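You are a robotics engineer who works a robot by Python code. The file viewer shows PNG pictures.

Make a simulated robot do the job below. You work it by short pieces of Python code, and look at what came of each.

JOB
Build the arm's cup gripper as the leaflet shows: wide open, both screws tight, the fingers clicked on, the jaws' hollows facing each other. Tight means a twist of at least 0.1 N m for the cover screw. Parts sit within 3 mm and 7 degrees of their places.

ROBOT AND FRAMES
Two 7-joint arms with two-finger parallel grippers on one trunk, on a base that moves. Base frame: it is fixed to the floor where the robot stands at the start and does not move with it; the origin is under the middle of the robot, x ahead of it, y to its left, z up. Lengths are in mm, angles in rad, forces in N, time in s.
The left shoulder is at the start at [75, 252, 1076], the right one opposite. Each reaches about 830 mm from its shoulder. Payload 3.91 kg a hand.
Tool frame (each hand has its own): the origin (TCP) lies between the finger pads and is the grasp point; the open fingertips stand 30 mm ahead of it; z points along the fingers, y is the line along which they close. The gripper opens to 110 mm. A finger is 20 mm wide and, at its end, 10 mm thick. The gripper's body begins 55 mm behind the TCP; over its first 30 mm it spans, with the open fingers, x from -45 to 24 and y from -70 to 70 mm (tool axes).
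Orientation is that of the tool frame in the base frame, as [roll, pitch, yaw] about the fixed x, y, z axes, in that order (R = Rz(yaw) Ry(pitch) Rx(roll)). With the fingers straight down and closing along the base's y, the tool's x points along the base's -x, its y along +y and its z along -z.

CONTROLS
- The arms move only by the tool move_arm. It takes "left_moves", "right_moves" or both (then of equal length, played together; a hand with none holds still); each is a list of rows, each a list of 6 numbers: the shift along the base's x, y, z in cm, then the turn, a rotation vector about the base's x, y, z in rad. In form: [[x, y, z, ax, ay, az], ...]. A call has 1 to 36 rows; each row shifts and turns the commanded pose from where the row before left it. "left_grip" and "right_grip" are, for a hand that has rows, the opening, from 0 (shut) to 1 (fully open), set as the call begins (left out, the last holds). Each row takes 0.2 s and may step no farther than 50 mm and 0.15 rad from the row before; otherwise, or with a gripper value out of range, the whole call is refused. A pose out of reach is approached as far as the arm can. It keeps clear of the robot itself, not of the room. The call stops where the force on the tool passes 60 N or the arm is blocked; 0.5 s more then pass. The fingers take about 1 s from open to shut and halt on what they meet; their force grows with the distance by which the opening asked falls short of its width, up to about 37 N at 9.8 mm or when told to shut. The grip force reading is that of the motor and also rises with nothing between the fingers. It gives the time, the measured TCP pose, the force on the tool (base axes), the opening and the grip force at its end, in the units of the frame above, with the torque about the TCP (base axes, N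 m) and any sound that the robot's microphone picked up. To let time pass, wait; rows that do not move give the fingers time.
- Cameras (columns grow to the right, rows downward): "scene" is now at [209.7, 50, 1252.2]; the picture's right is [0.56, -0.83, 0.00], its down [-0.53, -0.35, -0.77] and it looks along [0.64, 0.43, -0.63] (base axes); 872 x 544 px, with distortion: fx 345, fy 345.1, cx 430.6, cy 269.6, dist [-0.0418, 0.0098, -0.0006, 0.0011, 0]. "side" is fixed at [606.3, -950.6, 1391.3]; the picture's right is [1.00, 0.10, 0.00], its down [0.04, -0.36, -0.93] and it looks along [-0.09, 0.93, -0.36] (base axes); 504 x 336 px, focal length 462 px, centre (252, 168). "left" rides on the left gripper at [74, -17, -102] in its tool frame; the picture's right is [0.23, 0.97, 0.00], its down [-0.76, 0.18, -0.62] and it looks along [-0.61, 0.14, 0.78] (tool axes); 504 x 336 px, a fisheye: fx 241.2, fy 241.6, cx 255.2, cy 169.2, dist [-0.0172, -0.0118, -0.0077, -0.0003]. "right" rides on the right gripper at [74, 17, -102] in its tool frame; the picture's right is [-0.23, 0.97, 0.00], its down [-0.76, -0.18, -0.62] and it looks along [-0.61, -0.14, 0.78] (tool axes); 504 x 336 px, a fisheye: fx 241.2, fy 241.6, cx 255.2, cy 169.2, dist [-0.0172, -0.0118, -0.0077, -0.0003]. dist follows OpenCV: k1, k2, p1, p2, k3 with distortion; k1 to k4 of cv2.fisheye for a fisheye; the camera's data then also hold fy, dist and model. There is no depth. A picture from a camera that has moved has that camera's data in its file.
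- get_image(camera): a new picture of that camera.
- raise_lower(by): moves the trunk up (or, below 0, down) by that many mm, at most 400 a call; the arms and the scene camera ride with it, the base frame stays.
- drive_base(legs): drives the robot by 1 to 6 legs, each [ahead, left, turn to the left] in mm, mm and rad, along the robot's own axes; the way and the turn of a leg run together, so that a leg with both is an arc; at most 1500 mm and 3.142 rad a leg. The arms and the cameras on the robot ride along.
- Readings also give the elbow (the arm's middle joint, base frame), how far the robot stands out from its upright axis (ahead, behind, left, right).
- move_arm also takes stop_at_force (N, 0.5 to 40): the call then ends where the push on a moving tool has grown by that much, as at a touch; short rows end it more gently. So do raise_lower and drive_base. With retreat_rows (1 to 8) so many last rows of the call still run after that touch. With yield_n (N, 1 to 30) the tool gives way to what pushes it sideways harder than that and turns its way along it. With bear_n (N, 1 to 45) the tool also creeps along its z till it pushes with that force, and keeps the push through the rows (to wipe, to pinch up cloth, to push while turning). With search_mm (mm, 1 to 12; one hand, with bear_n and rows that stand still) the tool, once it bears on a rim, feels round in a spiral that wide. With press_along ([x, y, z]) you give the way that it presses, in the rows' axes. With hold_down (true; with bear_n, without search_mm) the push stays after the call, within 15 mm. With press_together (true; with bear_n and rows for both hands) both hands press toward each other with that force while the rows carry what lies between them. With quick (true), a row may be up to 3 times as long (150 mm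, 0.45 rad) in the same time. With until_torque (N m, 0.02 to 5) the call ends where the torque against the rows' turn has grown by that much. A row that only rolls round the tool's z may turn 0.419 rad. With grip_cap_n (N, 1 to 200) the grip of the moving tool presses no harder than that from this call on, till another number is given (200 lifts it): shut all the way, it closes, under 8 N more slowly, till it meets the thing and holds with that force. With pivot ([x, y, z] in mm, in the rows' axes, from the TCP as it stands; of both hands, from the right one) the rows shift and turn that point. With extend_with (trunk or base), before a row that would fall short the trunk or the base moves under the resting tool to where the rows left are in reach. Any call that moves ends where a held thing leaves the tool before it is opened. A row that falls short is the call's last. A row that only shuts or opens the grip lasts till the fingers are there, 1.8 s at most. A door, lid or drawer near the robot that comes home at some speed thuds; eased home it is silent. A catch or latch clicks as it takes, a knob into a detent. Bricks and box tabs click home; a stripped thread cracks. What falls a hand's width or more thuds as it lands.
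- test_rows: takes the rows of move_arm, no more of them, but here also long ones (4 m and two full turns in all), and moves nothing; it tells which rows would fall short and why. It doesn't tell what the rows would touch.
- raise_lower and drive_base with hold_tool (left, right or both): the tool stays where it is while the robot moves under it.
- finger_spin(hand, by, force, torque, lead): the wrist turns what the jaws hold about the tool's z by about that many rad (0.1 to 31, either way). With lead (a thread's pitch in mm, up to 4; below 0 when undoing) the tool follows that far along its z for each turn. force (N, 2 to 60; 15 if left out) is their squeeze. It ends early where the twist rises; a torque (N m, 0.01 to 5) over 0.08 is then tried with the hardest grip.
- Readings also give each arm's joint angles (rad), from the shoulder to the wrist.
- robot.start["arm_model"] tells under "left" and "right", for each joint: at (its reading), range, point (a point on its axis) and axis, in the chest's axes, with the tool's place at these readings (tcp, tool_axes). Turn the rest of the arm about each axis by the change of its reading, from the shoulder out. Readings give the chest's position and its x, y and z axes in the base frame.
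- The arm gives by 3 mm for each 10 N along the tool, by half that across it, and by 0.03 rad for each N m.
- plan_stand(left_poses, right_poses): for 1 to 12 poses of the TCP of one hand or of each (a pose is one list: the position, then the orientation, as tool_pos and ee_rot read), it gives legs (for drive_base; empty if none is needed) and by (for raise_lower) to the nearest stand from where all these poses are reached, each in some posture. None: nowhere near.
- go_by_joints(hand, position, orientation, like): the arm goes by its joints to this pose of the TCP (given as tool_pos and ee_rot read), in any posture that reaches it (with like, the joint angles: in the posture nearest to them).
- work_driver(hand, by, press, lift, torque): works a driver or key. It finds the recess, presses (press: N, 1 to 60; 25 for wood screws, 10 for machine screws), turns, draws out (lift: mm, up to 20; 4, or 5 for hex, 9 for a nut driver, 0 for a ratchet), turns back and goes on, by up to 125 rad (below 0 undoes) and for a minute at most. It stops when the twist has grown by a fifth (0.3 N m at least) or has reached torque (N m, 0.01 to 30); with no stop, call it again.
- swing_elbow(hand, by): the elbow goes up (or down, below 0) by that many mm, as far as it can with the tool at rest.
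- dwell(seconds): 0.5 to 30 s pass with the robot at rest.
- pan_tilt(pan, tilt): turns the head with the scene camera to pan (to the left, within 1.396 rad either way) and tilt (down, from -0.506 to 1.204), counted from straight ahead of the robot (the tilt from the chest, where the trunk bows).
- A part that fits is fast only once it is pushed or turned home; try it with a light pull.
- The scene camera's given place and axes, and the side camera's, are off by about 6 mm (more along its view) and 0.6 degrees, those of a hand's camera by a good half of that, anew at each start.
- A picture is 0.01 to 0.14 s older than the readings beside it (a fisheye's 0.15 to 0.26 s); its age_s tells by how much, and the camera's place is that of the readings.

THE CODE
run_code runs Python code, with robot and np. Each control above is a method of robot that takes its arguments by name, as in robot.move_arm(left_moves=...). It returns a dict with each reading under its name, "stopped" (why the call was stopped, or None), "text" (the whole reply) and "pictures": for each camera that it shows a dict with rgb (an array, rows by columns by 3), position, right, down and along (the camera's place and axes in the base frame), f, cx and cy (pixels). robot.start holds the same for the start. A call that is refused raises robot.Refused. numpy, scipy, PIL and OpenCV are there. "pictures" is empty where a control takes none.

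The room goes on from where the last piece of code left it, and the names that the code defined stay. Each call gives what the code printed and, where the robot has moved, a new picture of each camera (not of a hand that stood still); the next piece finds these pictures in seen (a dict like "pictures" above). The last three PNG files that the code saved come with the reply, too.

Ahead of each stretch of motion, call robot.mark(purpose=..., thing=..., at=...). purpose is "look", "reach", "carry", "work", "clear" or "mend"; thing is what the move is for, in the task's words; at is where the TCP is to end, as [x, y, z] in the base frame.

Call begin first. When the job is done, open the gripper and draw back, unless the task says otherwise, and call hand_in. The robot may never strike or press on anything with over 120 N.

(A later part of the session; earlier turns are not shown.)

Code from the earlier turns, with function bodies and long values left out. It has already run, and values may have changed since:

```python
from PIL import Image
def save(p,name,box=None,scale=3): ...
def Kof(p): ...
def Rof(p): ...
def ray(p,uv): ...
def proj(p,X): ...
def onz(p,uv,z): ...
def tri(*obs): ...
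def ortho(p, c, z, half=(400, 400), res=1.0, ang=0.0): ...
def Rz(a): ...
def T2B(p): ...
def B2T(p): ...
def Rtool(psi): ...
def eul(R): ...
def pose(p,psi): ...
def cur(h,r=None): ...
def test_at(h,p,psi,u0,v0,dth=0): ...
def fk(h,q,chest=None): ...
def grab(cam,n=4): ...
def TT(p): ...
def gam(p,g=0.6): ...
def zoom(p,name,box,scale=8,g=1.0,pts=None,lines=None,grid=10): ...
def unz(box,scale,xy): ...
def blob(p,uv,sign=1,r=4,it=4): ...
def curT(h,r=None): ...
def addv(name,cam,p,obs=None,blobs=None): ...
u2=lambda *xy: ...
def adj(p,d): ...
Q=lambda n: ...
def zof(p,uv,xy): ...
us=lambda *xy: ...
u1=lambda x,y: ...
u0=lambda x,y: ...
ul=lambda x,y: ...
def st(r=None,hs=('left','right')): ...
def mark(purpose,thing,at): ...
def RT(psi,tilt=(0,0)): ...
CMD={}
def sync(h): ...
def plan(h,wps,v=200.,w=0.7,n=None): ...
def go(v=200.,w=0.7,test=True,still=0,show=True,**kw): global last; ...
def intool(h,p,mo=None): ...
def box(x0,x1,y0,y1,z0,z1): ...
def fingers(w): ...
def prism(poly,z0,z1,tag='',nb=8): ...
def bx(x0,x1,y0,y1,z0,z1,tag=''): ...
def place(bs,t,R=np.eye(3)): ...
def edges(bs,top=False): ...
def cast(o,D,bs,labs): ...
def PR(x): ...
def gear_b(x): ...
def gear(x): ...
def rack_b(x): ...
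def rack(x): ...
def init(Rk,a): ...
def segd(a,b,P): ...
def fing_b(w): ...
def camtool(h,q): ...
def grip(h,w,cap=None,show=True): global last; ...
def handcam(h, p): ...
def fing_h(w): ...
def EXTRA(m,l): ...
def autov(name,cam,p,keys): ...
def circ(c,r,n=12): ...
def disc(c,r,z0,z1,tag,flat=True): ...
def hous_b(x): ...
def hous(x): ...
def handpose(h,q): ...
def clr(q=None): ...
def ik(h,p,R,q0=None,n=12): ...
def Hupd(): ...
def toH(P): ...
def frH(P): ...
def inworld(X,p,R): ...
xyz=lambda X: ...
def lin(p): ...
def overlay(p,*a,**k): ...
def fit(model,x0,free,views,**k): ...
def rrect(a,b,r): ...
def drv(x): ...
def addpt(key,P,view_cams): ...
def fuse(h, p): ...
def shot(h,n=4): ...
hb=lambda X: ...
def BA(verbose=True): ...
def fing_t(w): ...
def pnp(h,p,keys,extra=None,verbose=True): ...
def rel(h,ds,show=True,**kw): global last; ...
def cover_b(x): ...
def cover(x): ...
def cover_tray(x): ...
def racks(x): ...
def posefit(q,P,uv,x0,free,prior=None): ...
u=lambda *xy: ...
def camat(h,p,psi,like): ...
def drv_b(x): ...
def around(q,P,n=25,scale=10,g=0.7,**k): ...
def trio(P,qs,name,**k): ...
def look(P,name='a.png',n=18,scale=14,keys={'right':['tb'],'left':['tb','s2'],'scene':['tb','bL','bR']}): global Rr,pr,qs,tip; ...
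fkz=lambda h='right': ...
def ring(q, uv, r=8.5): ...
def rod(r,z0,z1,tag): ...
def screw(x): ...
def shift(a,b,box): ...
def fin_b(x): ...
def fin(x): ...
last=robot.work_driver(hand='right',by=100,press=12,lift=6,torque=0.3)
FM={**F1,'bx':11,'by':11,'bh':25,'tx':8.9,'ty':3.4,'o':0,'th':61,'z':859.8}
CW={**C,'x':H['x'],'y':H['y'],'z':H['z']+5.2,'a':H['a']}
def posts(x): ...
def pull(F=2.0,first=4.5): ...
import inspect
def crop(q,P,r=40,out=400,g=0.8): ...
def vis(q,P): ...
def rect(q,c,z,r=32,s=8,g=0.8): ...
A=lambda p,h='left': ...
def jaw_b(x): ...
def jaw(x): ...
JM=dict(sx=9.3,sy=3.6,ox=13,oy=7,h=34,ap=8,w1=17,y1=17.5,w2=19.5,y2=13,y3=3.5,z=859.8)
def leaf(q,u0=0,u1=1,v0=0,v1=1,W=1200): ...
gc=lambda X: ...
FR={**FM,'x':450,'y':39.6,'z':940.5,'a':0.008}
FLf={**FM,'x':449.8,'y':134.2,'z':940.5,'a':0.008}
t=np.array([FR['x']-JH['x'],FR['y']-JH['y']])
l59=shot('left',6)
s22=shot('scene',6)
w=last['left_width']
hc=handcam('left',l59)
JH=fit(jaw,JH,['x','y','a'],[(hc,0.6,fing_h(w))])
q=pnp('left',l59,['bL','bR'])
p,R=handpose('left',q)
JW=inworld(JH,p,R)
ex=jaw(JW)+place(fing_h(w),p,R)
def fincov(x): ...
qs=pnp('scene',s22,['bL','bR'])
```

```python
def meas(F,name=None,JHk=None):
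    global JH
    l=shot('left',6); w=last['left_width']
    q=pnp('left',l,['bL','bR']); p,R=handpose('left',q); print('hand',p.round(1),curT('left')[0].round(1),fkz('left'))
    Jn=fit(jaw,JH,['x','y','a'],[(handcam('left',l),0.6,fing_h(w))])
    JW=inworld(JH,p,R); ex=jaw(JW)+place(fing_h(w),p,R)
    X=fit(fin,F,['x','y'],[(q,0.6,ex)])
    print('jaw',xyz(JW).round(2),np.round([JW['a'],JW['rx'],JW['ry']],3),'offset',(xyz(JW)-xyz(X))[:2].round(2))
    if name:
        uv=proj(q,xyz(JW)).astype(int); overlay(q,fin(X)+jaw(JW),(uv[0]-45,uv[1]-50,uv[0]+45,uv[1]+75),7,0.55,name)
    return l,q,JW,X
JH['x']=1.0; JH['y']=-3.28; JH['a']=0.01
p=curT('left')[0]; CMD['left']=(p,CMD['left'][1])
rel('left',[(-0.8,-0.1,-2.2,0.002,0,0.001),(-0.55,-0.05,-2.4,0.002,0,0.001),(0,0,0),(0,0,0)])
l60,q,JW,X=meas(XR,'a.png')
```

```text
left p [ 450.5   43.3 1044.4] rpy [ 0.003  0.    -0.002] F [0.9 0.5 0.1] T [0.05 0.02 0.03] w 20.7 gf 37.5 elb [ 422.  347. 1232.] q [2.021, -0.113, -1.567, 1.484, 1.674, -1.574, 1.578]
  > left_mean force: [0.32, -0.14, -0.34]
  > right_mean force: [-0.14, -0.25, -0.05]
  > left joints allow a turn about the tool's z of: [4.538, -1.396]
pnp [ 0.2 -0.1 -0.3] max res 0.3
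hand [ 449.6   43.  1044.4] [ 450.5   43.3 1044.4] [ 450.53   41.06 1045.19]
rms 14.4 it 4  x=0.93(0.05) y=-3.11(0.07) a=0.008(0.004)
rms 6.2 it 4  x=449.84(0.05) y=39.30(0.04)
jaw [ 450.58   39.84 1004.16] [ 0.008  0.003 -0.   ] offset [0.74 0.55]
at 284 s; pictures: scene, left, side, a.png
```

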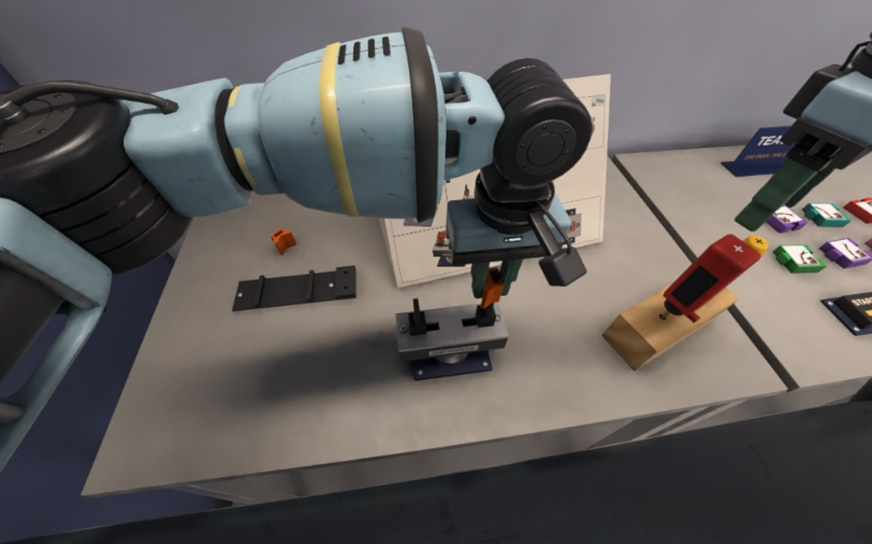

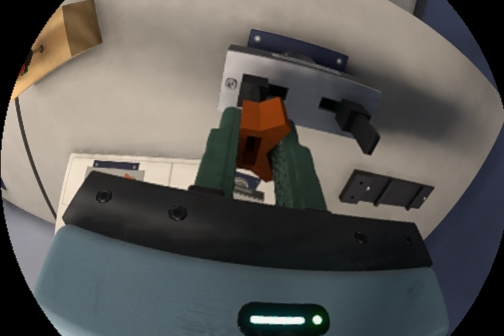

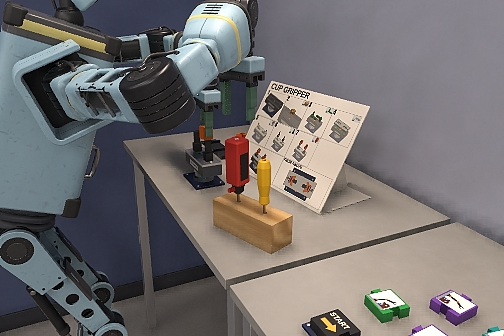

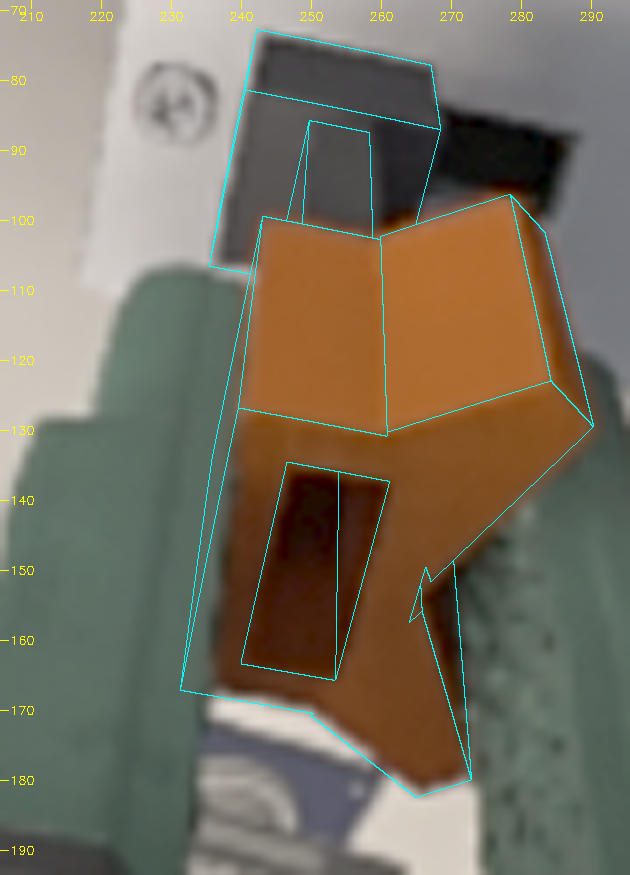

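```python
rel('left',[(-0.6,-0.6,-1.0),(0,0,-2),(0,0,-3)]+[(0,0,-4.5)]*7+[(0,0,-3)],stop_at_force=7)
l61,q,JW,X=meas(XR,'a.png')
```

```text
left p [ 450.1   41.1 1006.4] rpy [ 0.003 -0.001 -0.002] F [0.1 1.8 4.3] T [-0.01 -0.02 -0.03] w 20.7 gf 37.0 elb [ 426.  349. 1208.] q [1.955, -0.117, -1.618, 1.489, 1.613, -1.525, 1.583]
  > left joints allow a turn about the tool's z of: [4.538, -1.396]
pnp [ 0.9 -0.  -0.6] max res 0.5
hand [ 449.4   42.  1006.3] [ 450.1   41.1 1006.4] [ 449.54   40.15 1005.4 ]
rms 7.4 it 4  x=0.99(0.04) y=-3.21(0.04) a=0.004(0.002)
rms 3.8 it 4  x=450.29(0.05) y=39.54(0.05)
jaw [450.43  38.87 966.09] [ 0.008  0.004 -0.001] offset [ 0.14 -0.67]
at 286 s; pictures: scene, left, side, a.png
```

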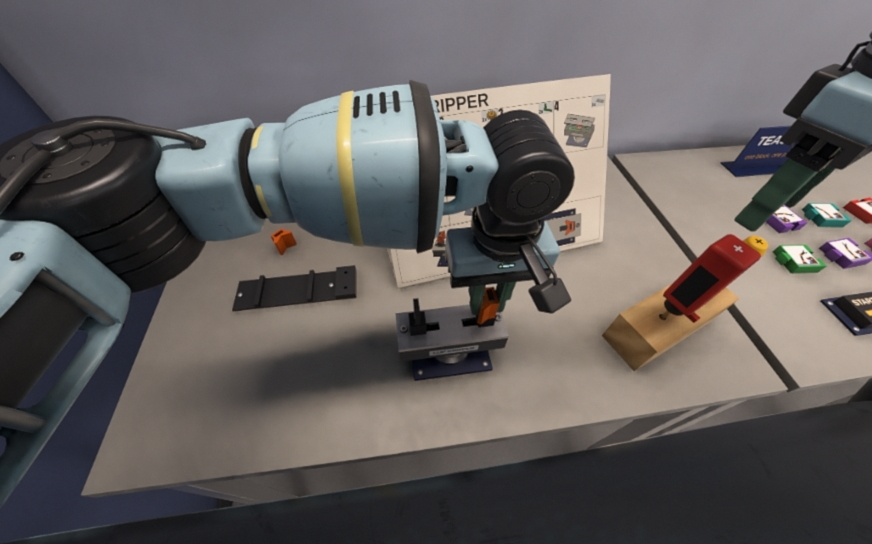

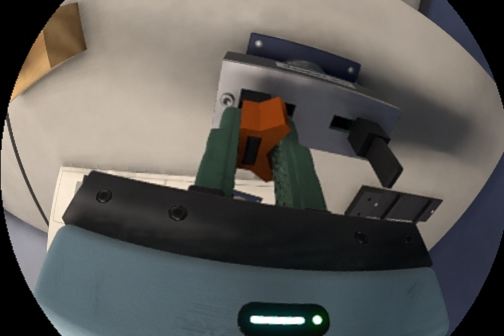

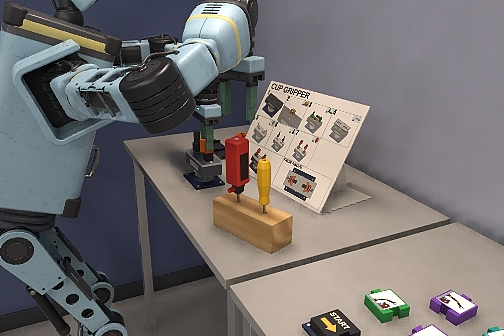

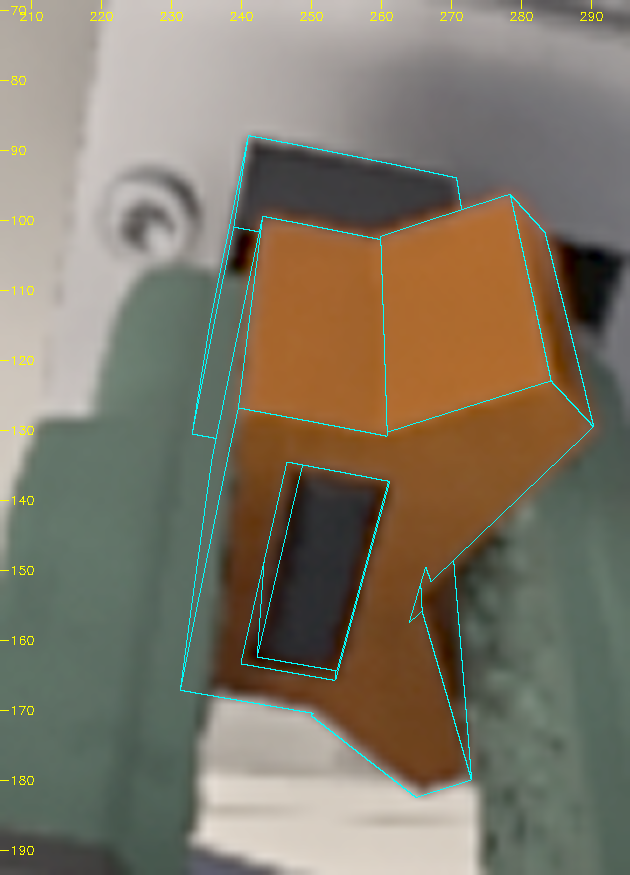

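```python
mark('work','first jaw',(450,41.3,1005.7))
rel('left',[(0,0,0)]*6,bear_n=16)
print(fkz('left'))
l62,q,JW,X=meas(XR,'a.png')
```

```text
left p [ 449.8   41.  1006.2] rpy [ 0.001 -0.005 -0.003] F [-0.1  1.4 14.1] T [ 0.07 -0.02  0.01] w 20.7 gf 36.9 elb [ 426.  349. 1208.] q [1.955, -0.117, -1.618, 1.489, 1.607, -1.525, 1.585]
  > left_mean force: [-1.46, 1.13, 14.62]
  > right_mean force: [0.22, 0.01, 0.14]
  > left joints allow a turn about the tool's z of: [4.538, -1.396]
[ 449.63   40.41 1006.32]
pnp [ 0.3 -0.3 -0.2] max res 0.1
hand [ 449.1   41.8 1005.8] [ 449.8   41.  1006.2] [ 449.63   40.41 1006.32]
rms 7.4 it 4  x=0.94(0.04) y=-3.19(0.04) a=0.004(0.002)
rms 3.9 it 4  x=450.19(0.05) y=39.27(0.06)
jaw [450.28  38.62 965.57] [ 0.008  0.003 -0.005] offset [ 0.09 -0.64]
at 288 s; pictures: scene, side, a.png
```

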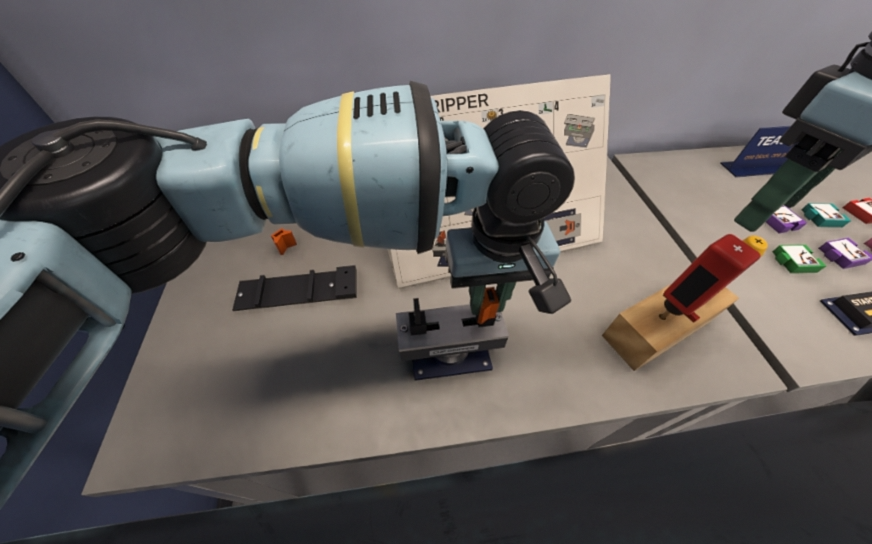

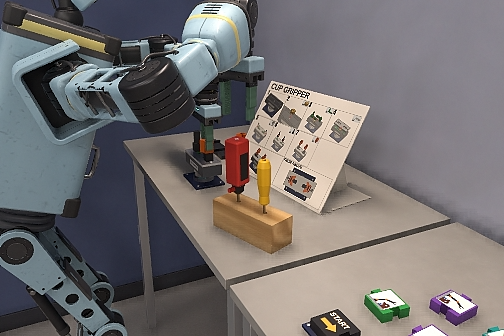

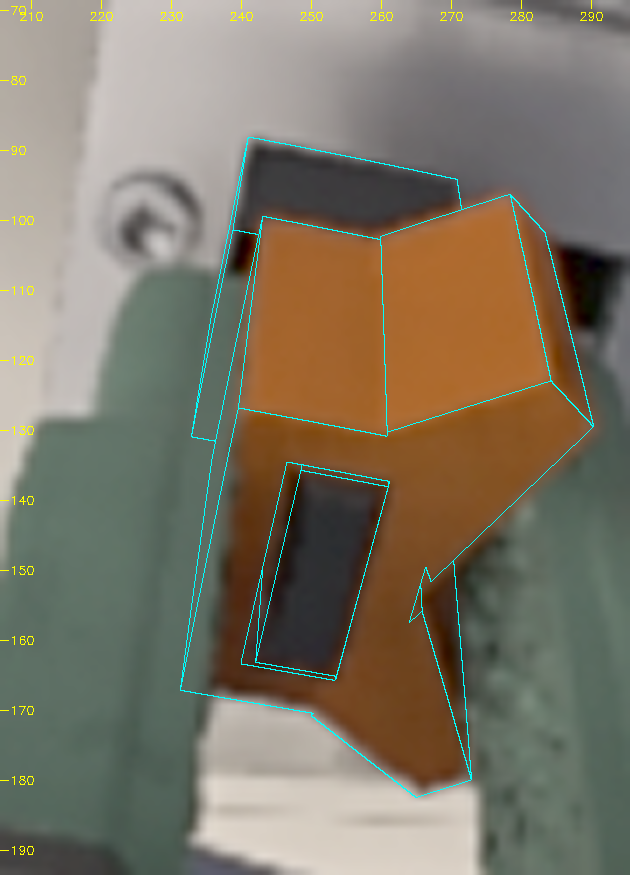

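```python
rel('left',[(0,0.15,3.5),(0,0.15,3.5)]+[(0,0,0)]*2)
print(fkz('left'))
l63,q,JW,X=meas(XR)
```

```text
left p [ 448.6   42.9 1004.5] rpy [ 0.005  0.    -0.002] F [-0.2 -0.2  0.9] T [ 0.01 -0.03 -0.01] w 20.7 gf 37.4 elb [ 425.  349. 1209.] q [1.955, -0.112, -1.614, 1.496, 1.611, -1.529, 1.587]
  > left_mean force: [0.01, -0.1, 0.15]
  > right_mean force: [0.22, -0.08, -0.03]
  > left joints allow a turn about the tool's z of: [4.538, -1.396]
[ 448.84   42.7  1007.12]
pnp [ 0.2  0.3 -0.1] max res 0.2
hand [ 448.7   42.8 1005.4] [ 448.6   42.9 1004.5] [ 448.84   42.7  1007.12]
rms 8.0 it 4  x=0.92(0.04) y=-3.25(0.05) a=0.002(0.003)
rms 3.8 it 4  x=449.68(0.04) y=39.95(0.05)
jaw [449.68  39.75 965.18] [ 0.008  0.005 -0.   ] offset [-0.  -0.2]
at 289 s; pictures: scene, side
```

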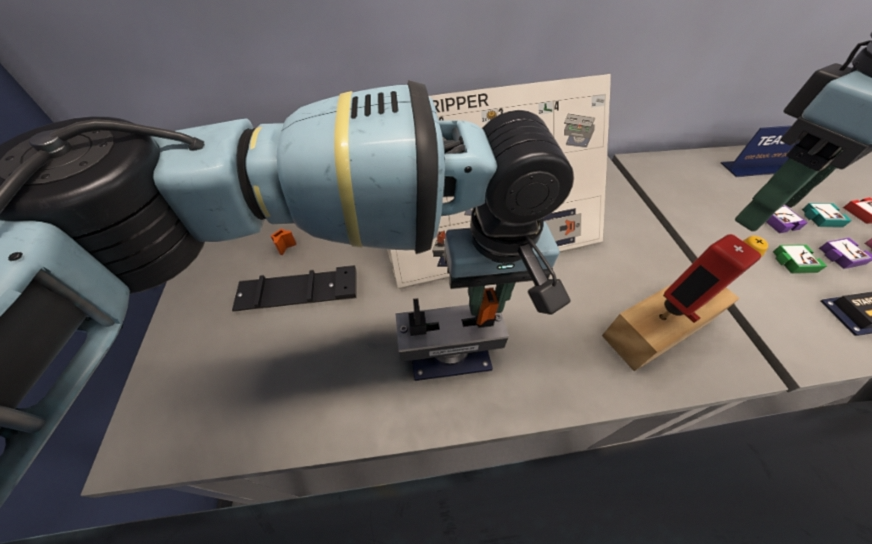

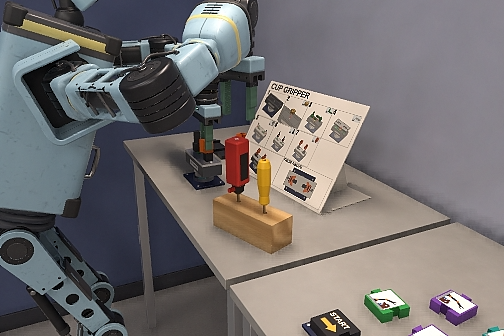

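```python
rel('left',[(0,-0.5,2.0)]+[(0,0,0)]*2)
print(fkz('left'))
l64,q,JW,X=meas(XR)
Image.fromarray(np.hstack([zoom(l,None,(220,75,305,190),5,0.55) for l in (l62,l63,l64)])).save('a.png')
```

```text
left p [ 449.4   43.7 1007.7] rpy [ 0.005  0.    -0.002] F [-0.1 -0.1 -0.9] T [-0.02 -0.02 -0.01] w 20.7 gf 37.0 elb [ 426.  351. 1210.] q [1.957, -0.112, -1.611, 1.496, 1.614, -1.532, 1.587]
  > left_mean force: [0.06, 0.46, -0.31]
  > right_mean force: [0.04, 0.27, -0.14]
  > left joints allow a turn about the tool's z of: [4.538, -1.396]
[ 448.59   42.71 1008.89]
pnp [ 0.  -0.5 -0.5] max res 0.3
hand [ 448.7   43.1 1007.7] [ 449.4   43.7 1007.7] [ 448.59   42.71 1008.89]
rms 6.9 it 4  x=0.94(0.03) y=-3.22(0.04) a=0.009(0.002)
rms 4.1 it 4  x=449.77(0.04) y=40.16(0.06)
jaw [449.71  40.   967.5 ] [0.008 0.005 0.   ] offset [-0.06 -0.16]
at 289 s; pictures: scene, side, a.png
```

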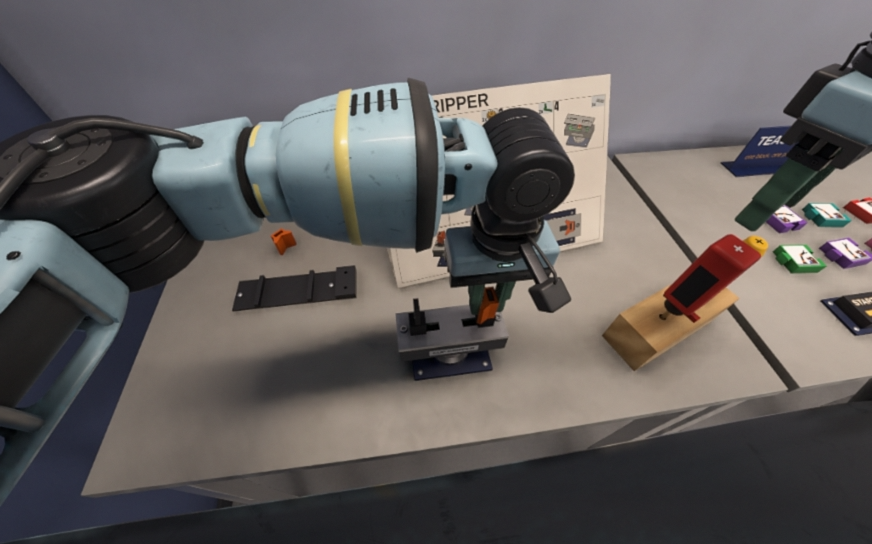

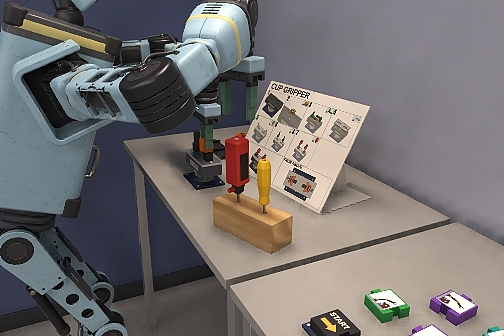

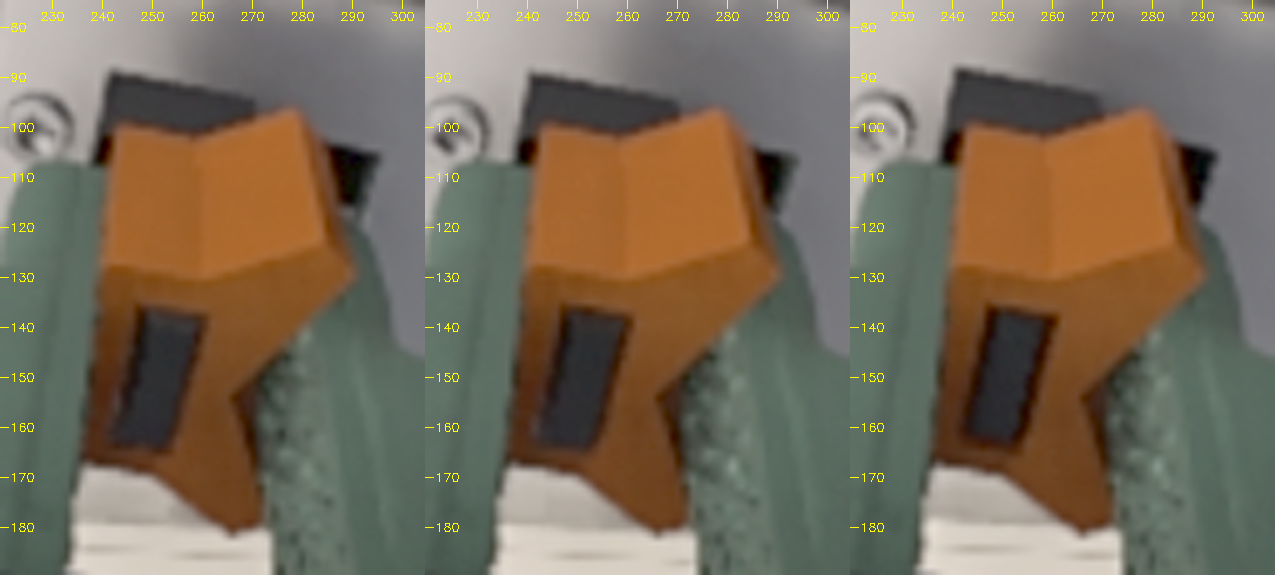

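```python
rel('left',[(0,-0.7,-2.5)]+[(0,0,0)]*7,bear_n=30)
print(fkz('left'))
l65,q,JW,X=meas(XR)
Image.fromarray(np.hstack([zoom(l,None,(220,75,305,190),5,0.55) for l in (l62,l63,l65)])).save('a.png')
s23=shot('scene',8); zoom(s23,'b.png',(460,275,520,335),14,0.55)
sd23=shot('side',8); zoom(sd23,'c.png',(180,120,235,175),14,0.6);
```

```text
left p [ 449.1   42.3 1005.2] rpy [ 0.002 -0.005 -0.003] F [-1.1  3.1 29.4] T [0.15 0.   0.  ] w 21.0 gf 36.8 elb [ 423.  349. 1206.] q [1.948, -0.117, -1.613, 1.487, 1.602, -1.529, 1.583]
  > left_mean force: [-1.9, 1.98, 27.83]
  > right_mean force: [0.03, 0.21, -0.08]
  > left joints allow a turn about the tool's z of: [4.538, -1.396]
[ 449.27   40.82 1005.83]
pnp [-0.6 -0.4 -0.2] max res 0.2
hand [ 448.9   41.7 1005.5] [ 449.1   42.3 1005.2] [ 449.27   40.82 1005.83]
rms 7.6 it 4  x=1.05(0.03) y=-3.02(0.05) a=0.007(0.002)
rms 4.0 it 5  x=450.25(0.04) y=39.27(0.05)
jaw [450.06  38.45 965.36] [ 0.008  0.001 -0.005] offset [-0.19 -0.82]
at 291 s; pictures: scene, side, a.png, b.png, c.png
```

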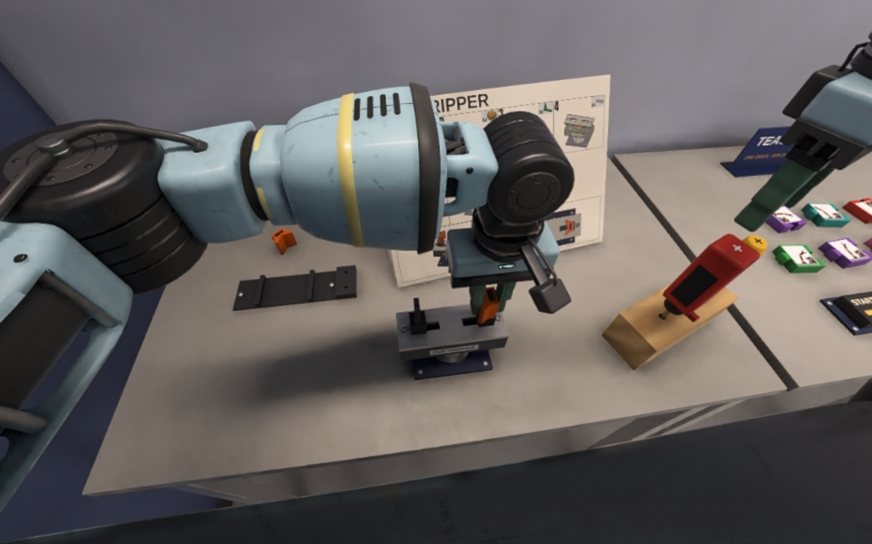

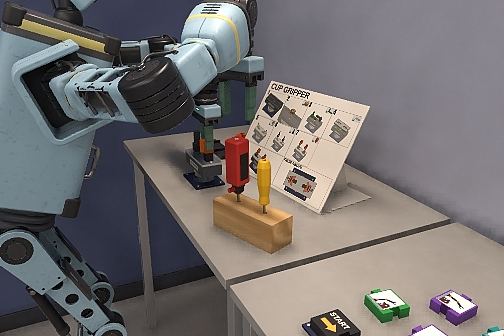

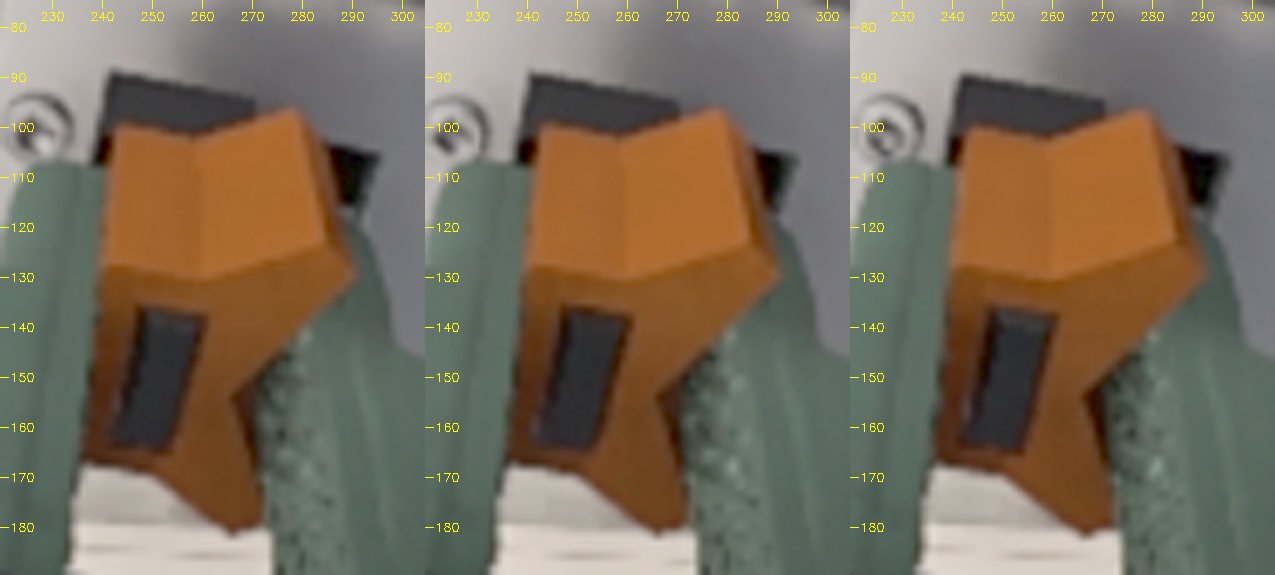

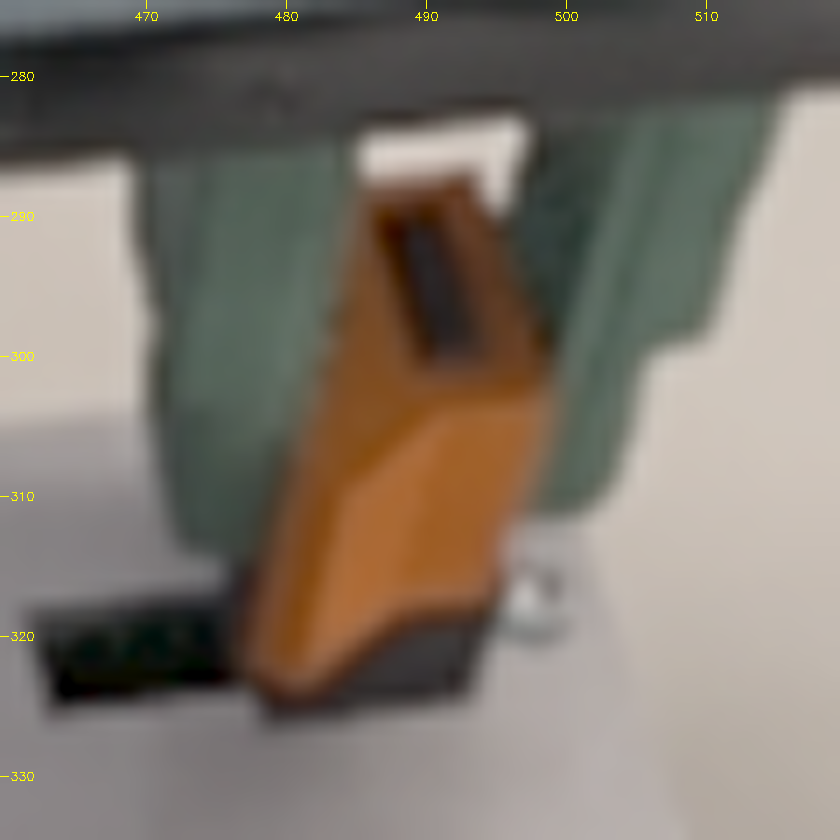

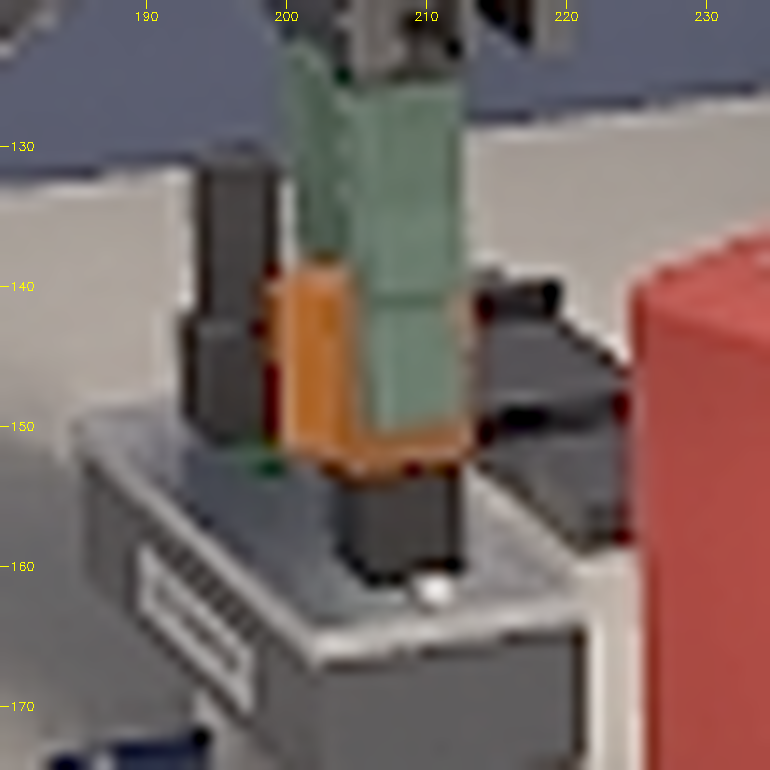

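```python
mark('clear','first jaw',(449,42,1046))
rel('left',[(0,-0.2,4.5),(0,-0.2,4.5)],show=True)
grip('left',36)
p=curT('left')[0]; CMD['left']=(p,CMD['left'][1])
J2f={**JM,'x':708.8,'y':376.2,'a':2.352}
gc=lambda X: xyz(X)+PR(X)@[0,3.0,0]
g=gc(J2f); ps=2.352-np.pi
W2=[((p[0],p[1],1046),None),((490,130,1062),-0.15),((630,315,1030),-0.65),((g[0]-3,g[1]-3,980),ps),((g[0],g[1],938),ps)]
rows,_=plan('left',W2+[((g[0],g[1],898),ps)])
print(robot.test_rows(left_moves=rows)['text'])
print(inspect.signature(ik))
```

```text
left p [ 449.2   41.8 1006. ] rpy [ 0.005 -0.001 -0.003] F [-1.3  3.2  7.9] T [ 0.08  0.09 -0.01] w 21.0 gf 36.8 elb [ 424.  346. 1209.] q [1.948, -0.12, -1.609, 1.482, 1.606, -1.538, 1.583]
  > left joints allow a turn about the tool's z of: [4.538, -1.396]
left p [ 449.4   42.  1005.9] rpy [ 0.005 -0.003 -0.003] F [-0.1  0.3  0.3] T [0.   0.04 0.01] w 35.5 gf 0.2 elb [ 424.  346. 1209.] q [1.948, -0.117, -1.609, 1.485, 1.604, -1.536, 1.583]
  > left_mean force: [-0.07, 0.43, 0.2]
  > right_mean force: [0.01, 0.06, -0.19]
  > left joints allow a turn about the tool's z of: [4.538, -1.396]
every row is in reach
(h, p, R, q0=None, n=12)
at 293 s; pictures: scene, left, side
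```

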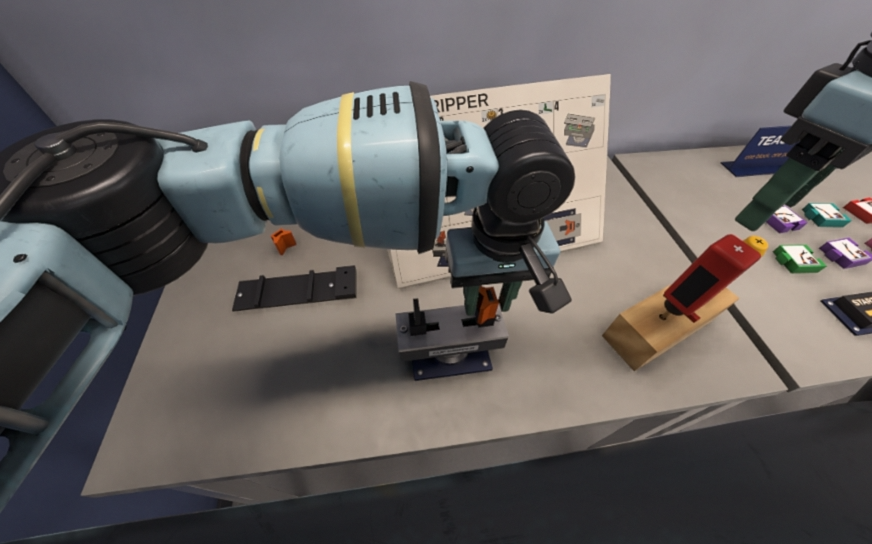

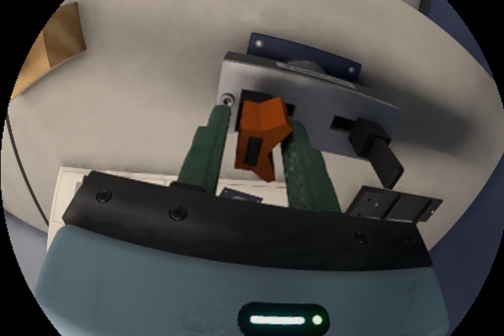

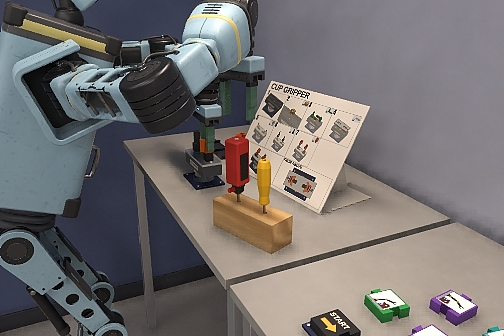

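```python
mark('reach','second jaw',(g[0],g[1],899))
W2[0]=((p[0],p[1],1052),None)
go(left=W2,still=2)
l66=shot('left',6); s24=shot('scene',6)
q=A(l66)
X=fit(jaw,J2f,['x','y','a'],[(q,0.6,None)],name='a.png'); 
X3=fit(jaw,X,['x','y','a','z'],[(q,0.6,None)])
p,R=handpose('left',q); print('hand',p.round(1),curT('left')[0].round(1),fkz('left'))
print('grip centre in hand',(R.T@(gc(X)-p)).round(1),(R.T@(gc(X3)-p)).round(1), gc(X)-p)
```

```text
left p [705.6 372.5 932.6] rpy [ 0.001  0.002 -0.795] F [-0.6  0.7  0.8] T [-0.02 -0.03 -0.01] w 35.5 gf 0.0 elb [ 419.  484. 1160.] q [1.799, 0.293, -1.587, 0.775, 1.527, -1.457, -0.326]
  > left_mean force: [0.04, -0.17, 0.17]
  > right_mean force: [0.25, 0.53, 0.15]
  > left joints allow a turn about the tool's z of: [2.618, -3.316]
rms 3.0 it 4  x=709.62(0.04) y=377.35(0.03) a=2.351(0.002)
rms 3.0 it 4  x=709.62(0.08) y=377.35(0.06) a=2.351(0.002) z=859.80(0.16)
hand [705.2 373.3 932.2] [705.6 372.5 932.6] [705.58 372.95 932.88]
grip centre in hand [  0.3   2.9 -72.4] [  0.3   2.9 -72.4] [  2.256   1.921 -72.377]
at 297 s; pictures: scene, left, side, a.png
```

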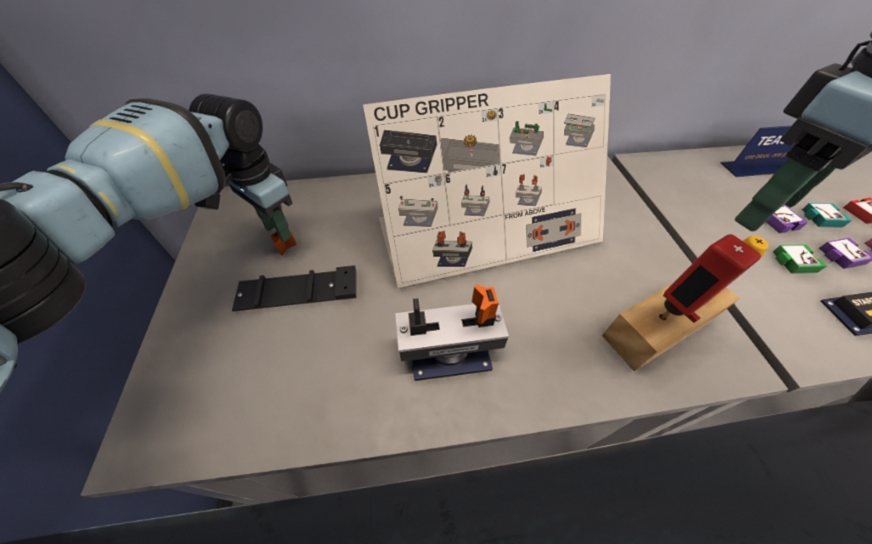

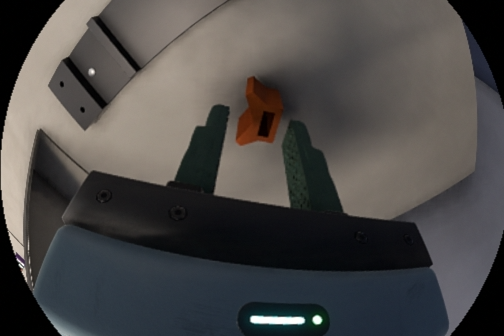

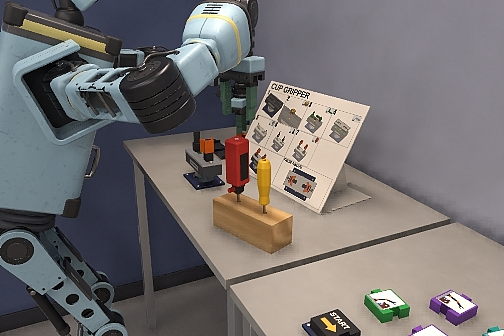

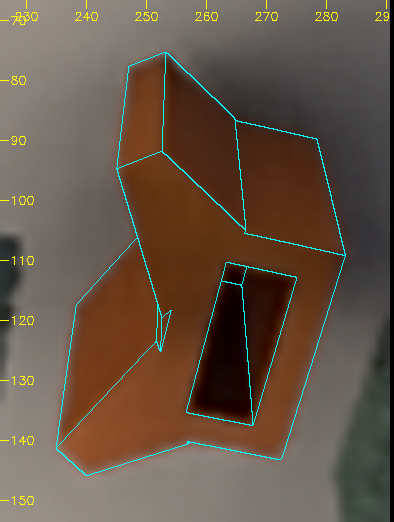

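```python
p=curT('left')[0]; CMD['left']=(p,CMD['left'][1])
go(left=[((p[0]+1.6,p[1]+1.9,920),None),((p[0]+2.0,p[1]+2.4,899.5),None)],v=80)
grip('left',0)
l67=shot('left',6)
hc=handcam('left',l67)
zt=handpose('left',A(l67))[0][2]; print(zt,fkz('left'))
JH={**JM,'x':1,'y':2.7,'z':859.8-zt,'a':np.pi}
JH=fit(jaw,JH,['x','y','a'],[(hc,0.6,fing_h(last['left_width']))],name='a.png')
JH2=fit(jaw,JH,['x','y','a','z'],[(hc,0.6,fing_h(last['left_width']))])
qs=pnp('scene',s24,['bL','bR']); XLs=fit(fin,FLf,['x','y'],[(qs,0.6,None)])
```

```text
left p [708.1 376.  901.2] rpy [ 0.001  0.002 -0.794] F [-0.  -0.2  0.3] T [ 0.02 -0.01  0.01] w 35.5 gf 0.0 elb [ 418.  472. 1142.] q [1.745, 0.255, -1.581, 0.686, 1.506, -1.41, -0.374]
  > left joints allow a turn about the tool's z of: [2.618, -3.316]
left p [708.1 375.9 901.3] rpy [ 0.001  0.002 -0.794] F [0.1 1.  0.3] T [ 0.01 -0.01  0.02] w 20.6 gf 36.9 elb [ 418.  472. 1142.] q [1.745, 0.257, -1.581, 0.688, 1.506, -1.41, -0.374]
  > left_mean force: [-0.04, 0.13, 0.0]
  > right_mean force: [0.06, 0.19, 0.05]
  > left joints allow a turn about the tool's z of: [2.618, -3.316]
900.4310898870634 [708.56 375.79 900.2 ]
rms 2.5 it 4  x=0.14(0.04) y=2.59(0.04) a=3.141(0.002)
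rms 2.5 it 4  x=0.13(0.14) y=2.59(0.05) a=3.141(0.002) z=-40.59(0.17)
pnp [ 0.  -0.1  0. ] max res 0.1
rms 39.4 it 4  x=449.47(0.18) y=134.09(0.13)
at 298 s; pictures: scene, left, side, a.png
```

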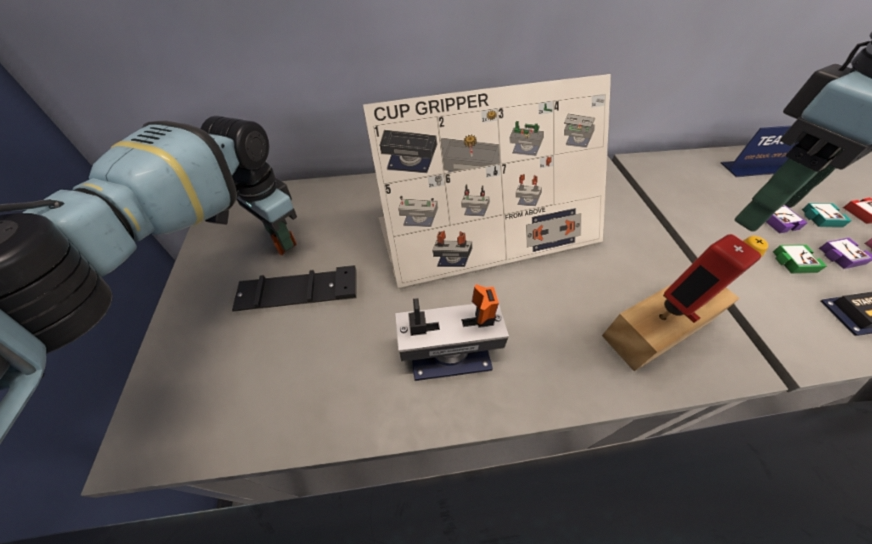

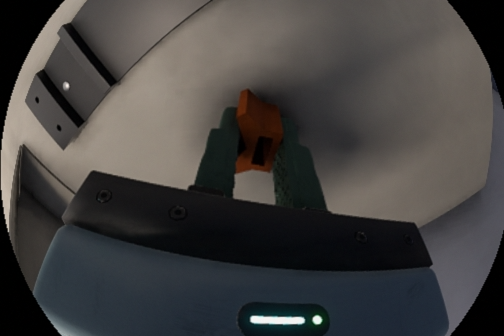

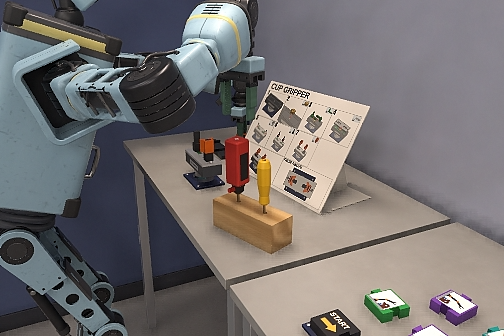

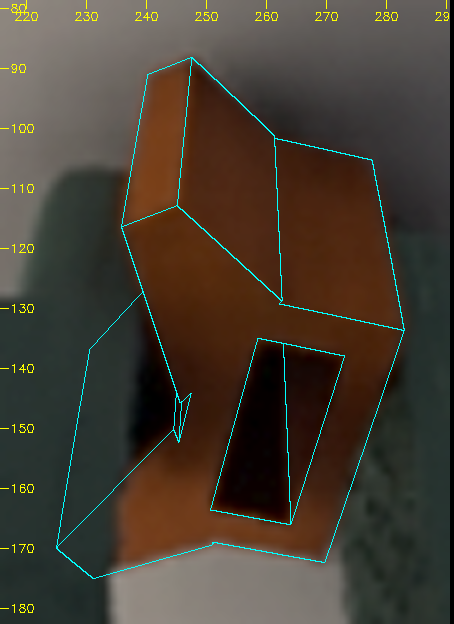

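```python
FLf={**FM,'x':449.8,'y':134.4,'z':940.5,'a':0.008}
p=curT('left')[0]; CMD['left']=(p,CMD['left'][1])
t=np.array([FLf['x']-JH['x'],FLf['y']-JH['y']])
mark('carry','second jaw',(t[0],t[1],1006.1))
go(left=[((p[0]-2,p[1]-1,940),None),((610,298,1035),-0.5),((490,175,1080),-0.08),((t[0]+0.5,t[1]+0.5,1075),0.008),((t[0],t[1],1050),0.008)],still=2)
l68,q,JW,X=meas(FLf,'a.png')
s25=shot('scene',6); qs=pnp('scene',s25,['bL','bR'])
overlay(qs,fin(X)+jaw(JW),(385,260,455,345),11,0.6,'b.png');
```

```text
left p [ 448.3  131.1 1048.1] rpy [-0.005 -0.003  0.006] F [ 0.2 -0.2 -0.4] T [-0.   -0.02  0.  ] w 20.1 gf 37.0 elb [ 428.  440. 1227.] q [1.997, 0.159, -1.538, 1.775, 1.656, -1.595, 1.607]
  > left_mean force: [0.6, 0.42, -0.58]
  > right_mean force: [0.31, 0.23, 0.24]
  > left joints allow a turn about the tool's z of: [4.538, -1.396]
pnp [ 0.7  0.3 -0. ] max res 0.4
hand [ 448.3  131.7 1048.5] [ 448.3  131.1 1048.1] [ 449.34  130.19 1048.6 ]
rms 8.9 it 5  x=0.55(0.05) y=2.48(0.05) a=3.134(0.002)
rms 7.6 it 4  x=449.49(0.07) y=134.32(0.11)
jaw [ 448.52  134.21 1007.85] [-3.135 -0.003 -0.003] offset [-0.97 -0.12]
pnp [-0.  -0.1 -0. ] max res 0.1
at 302 s; pictures: scene, left, side, a.png, b.png
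```

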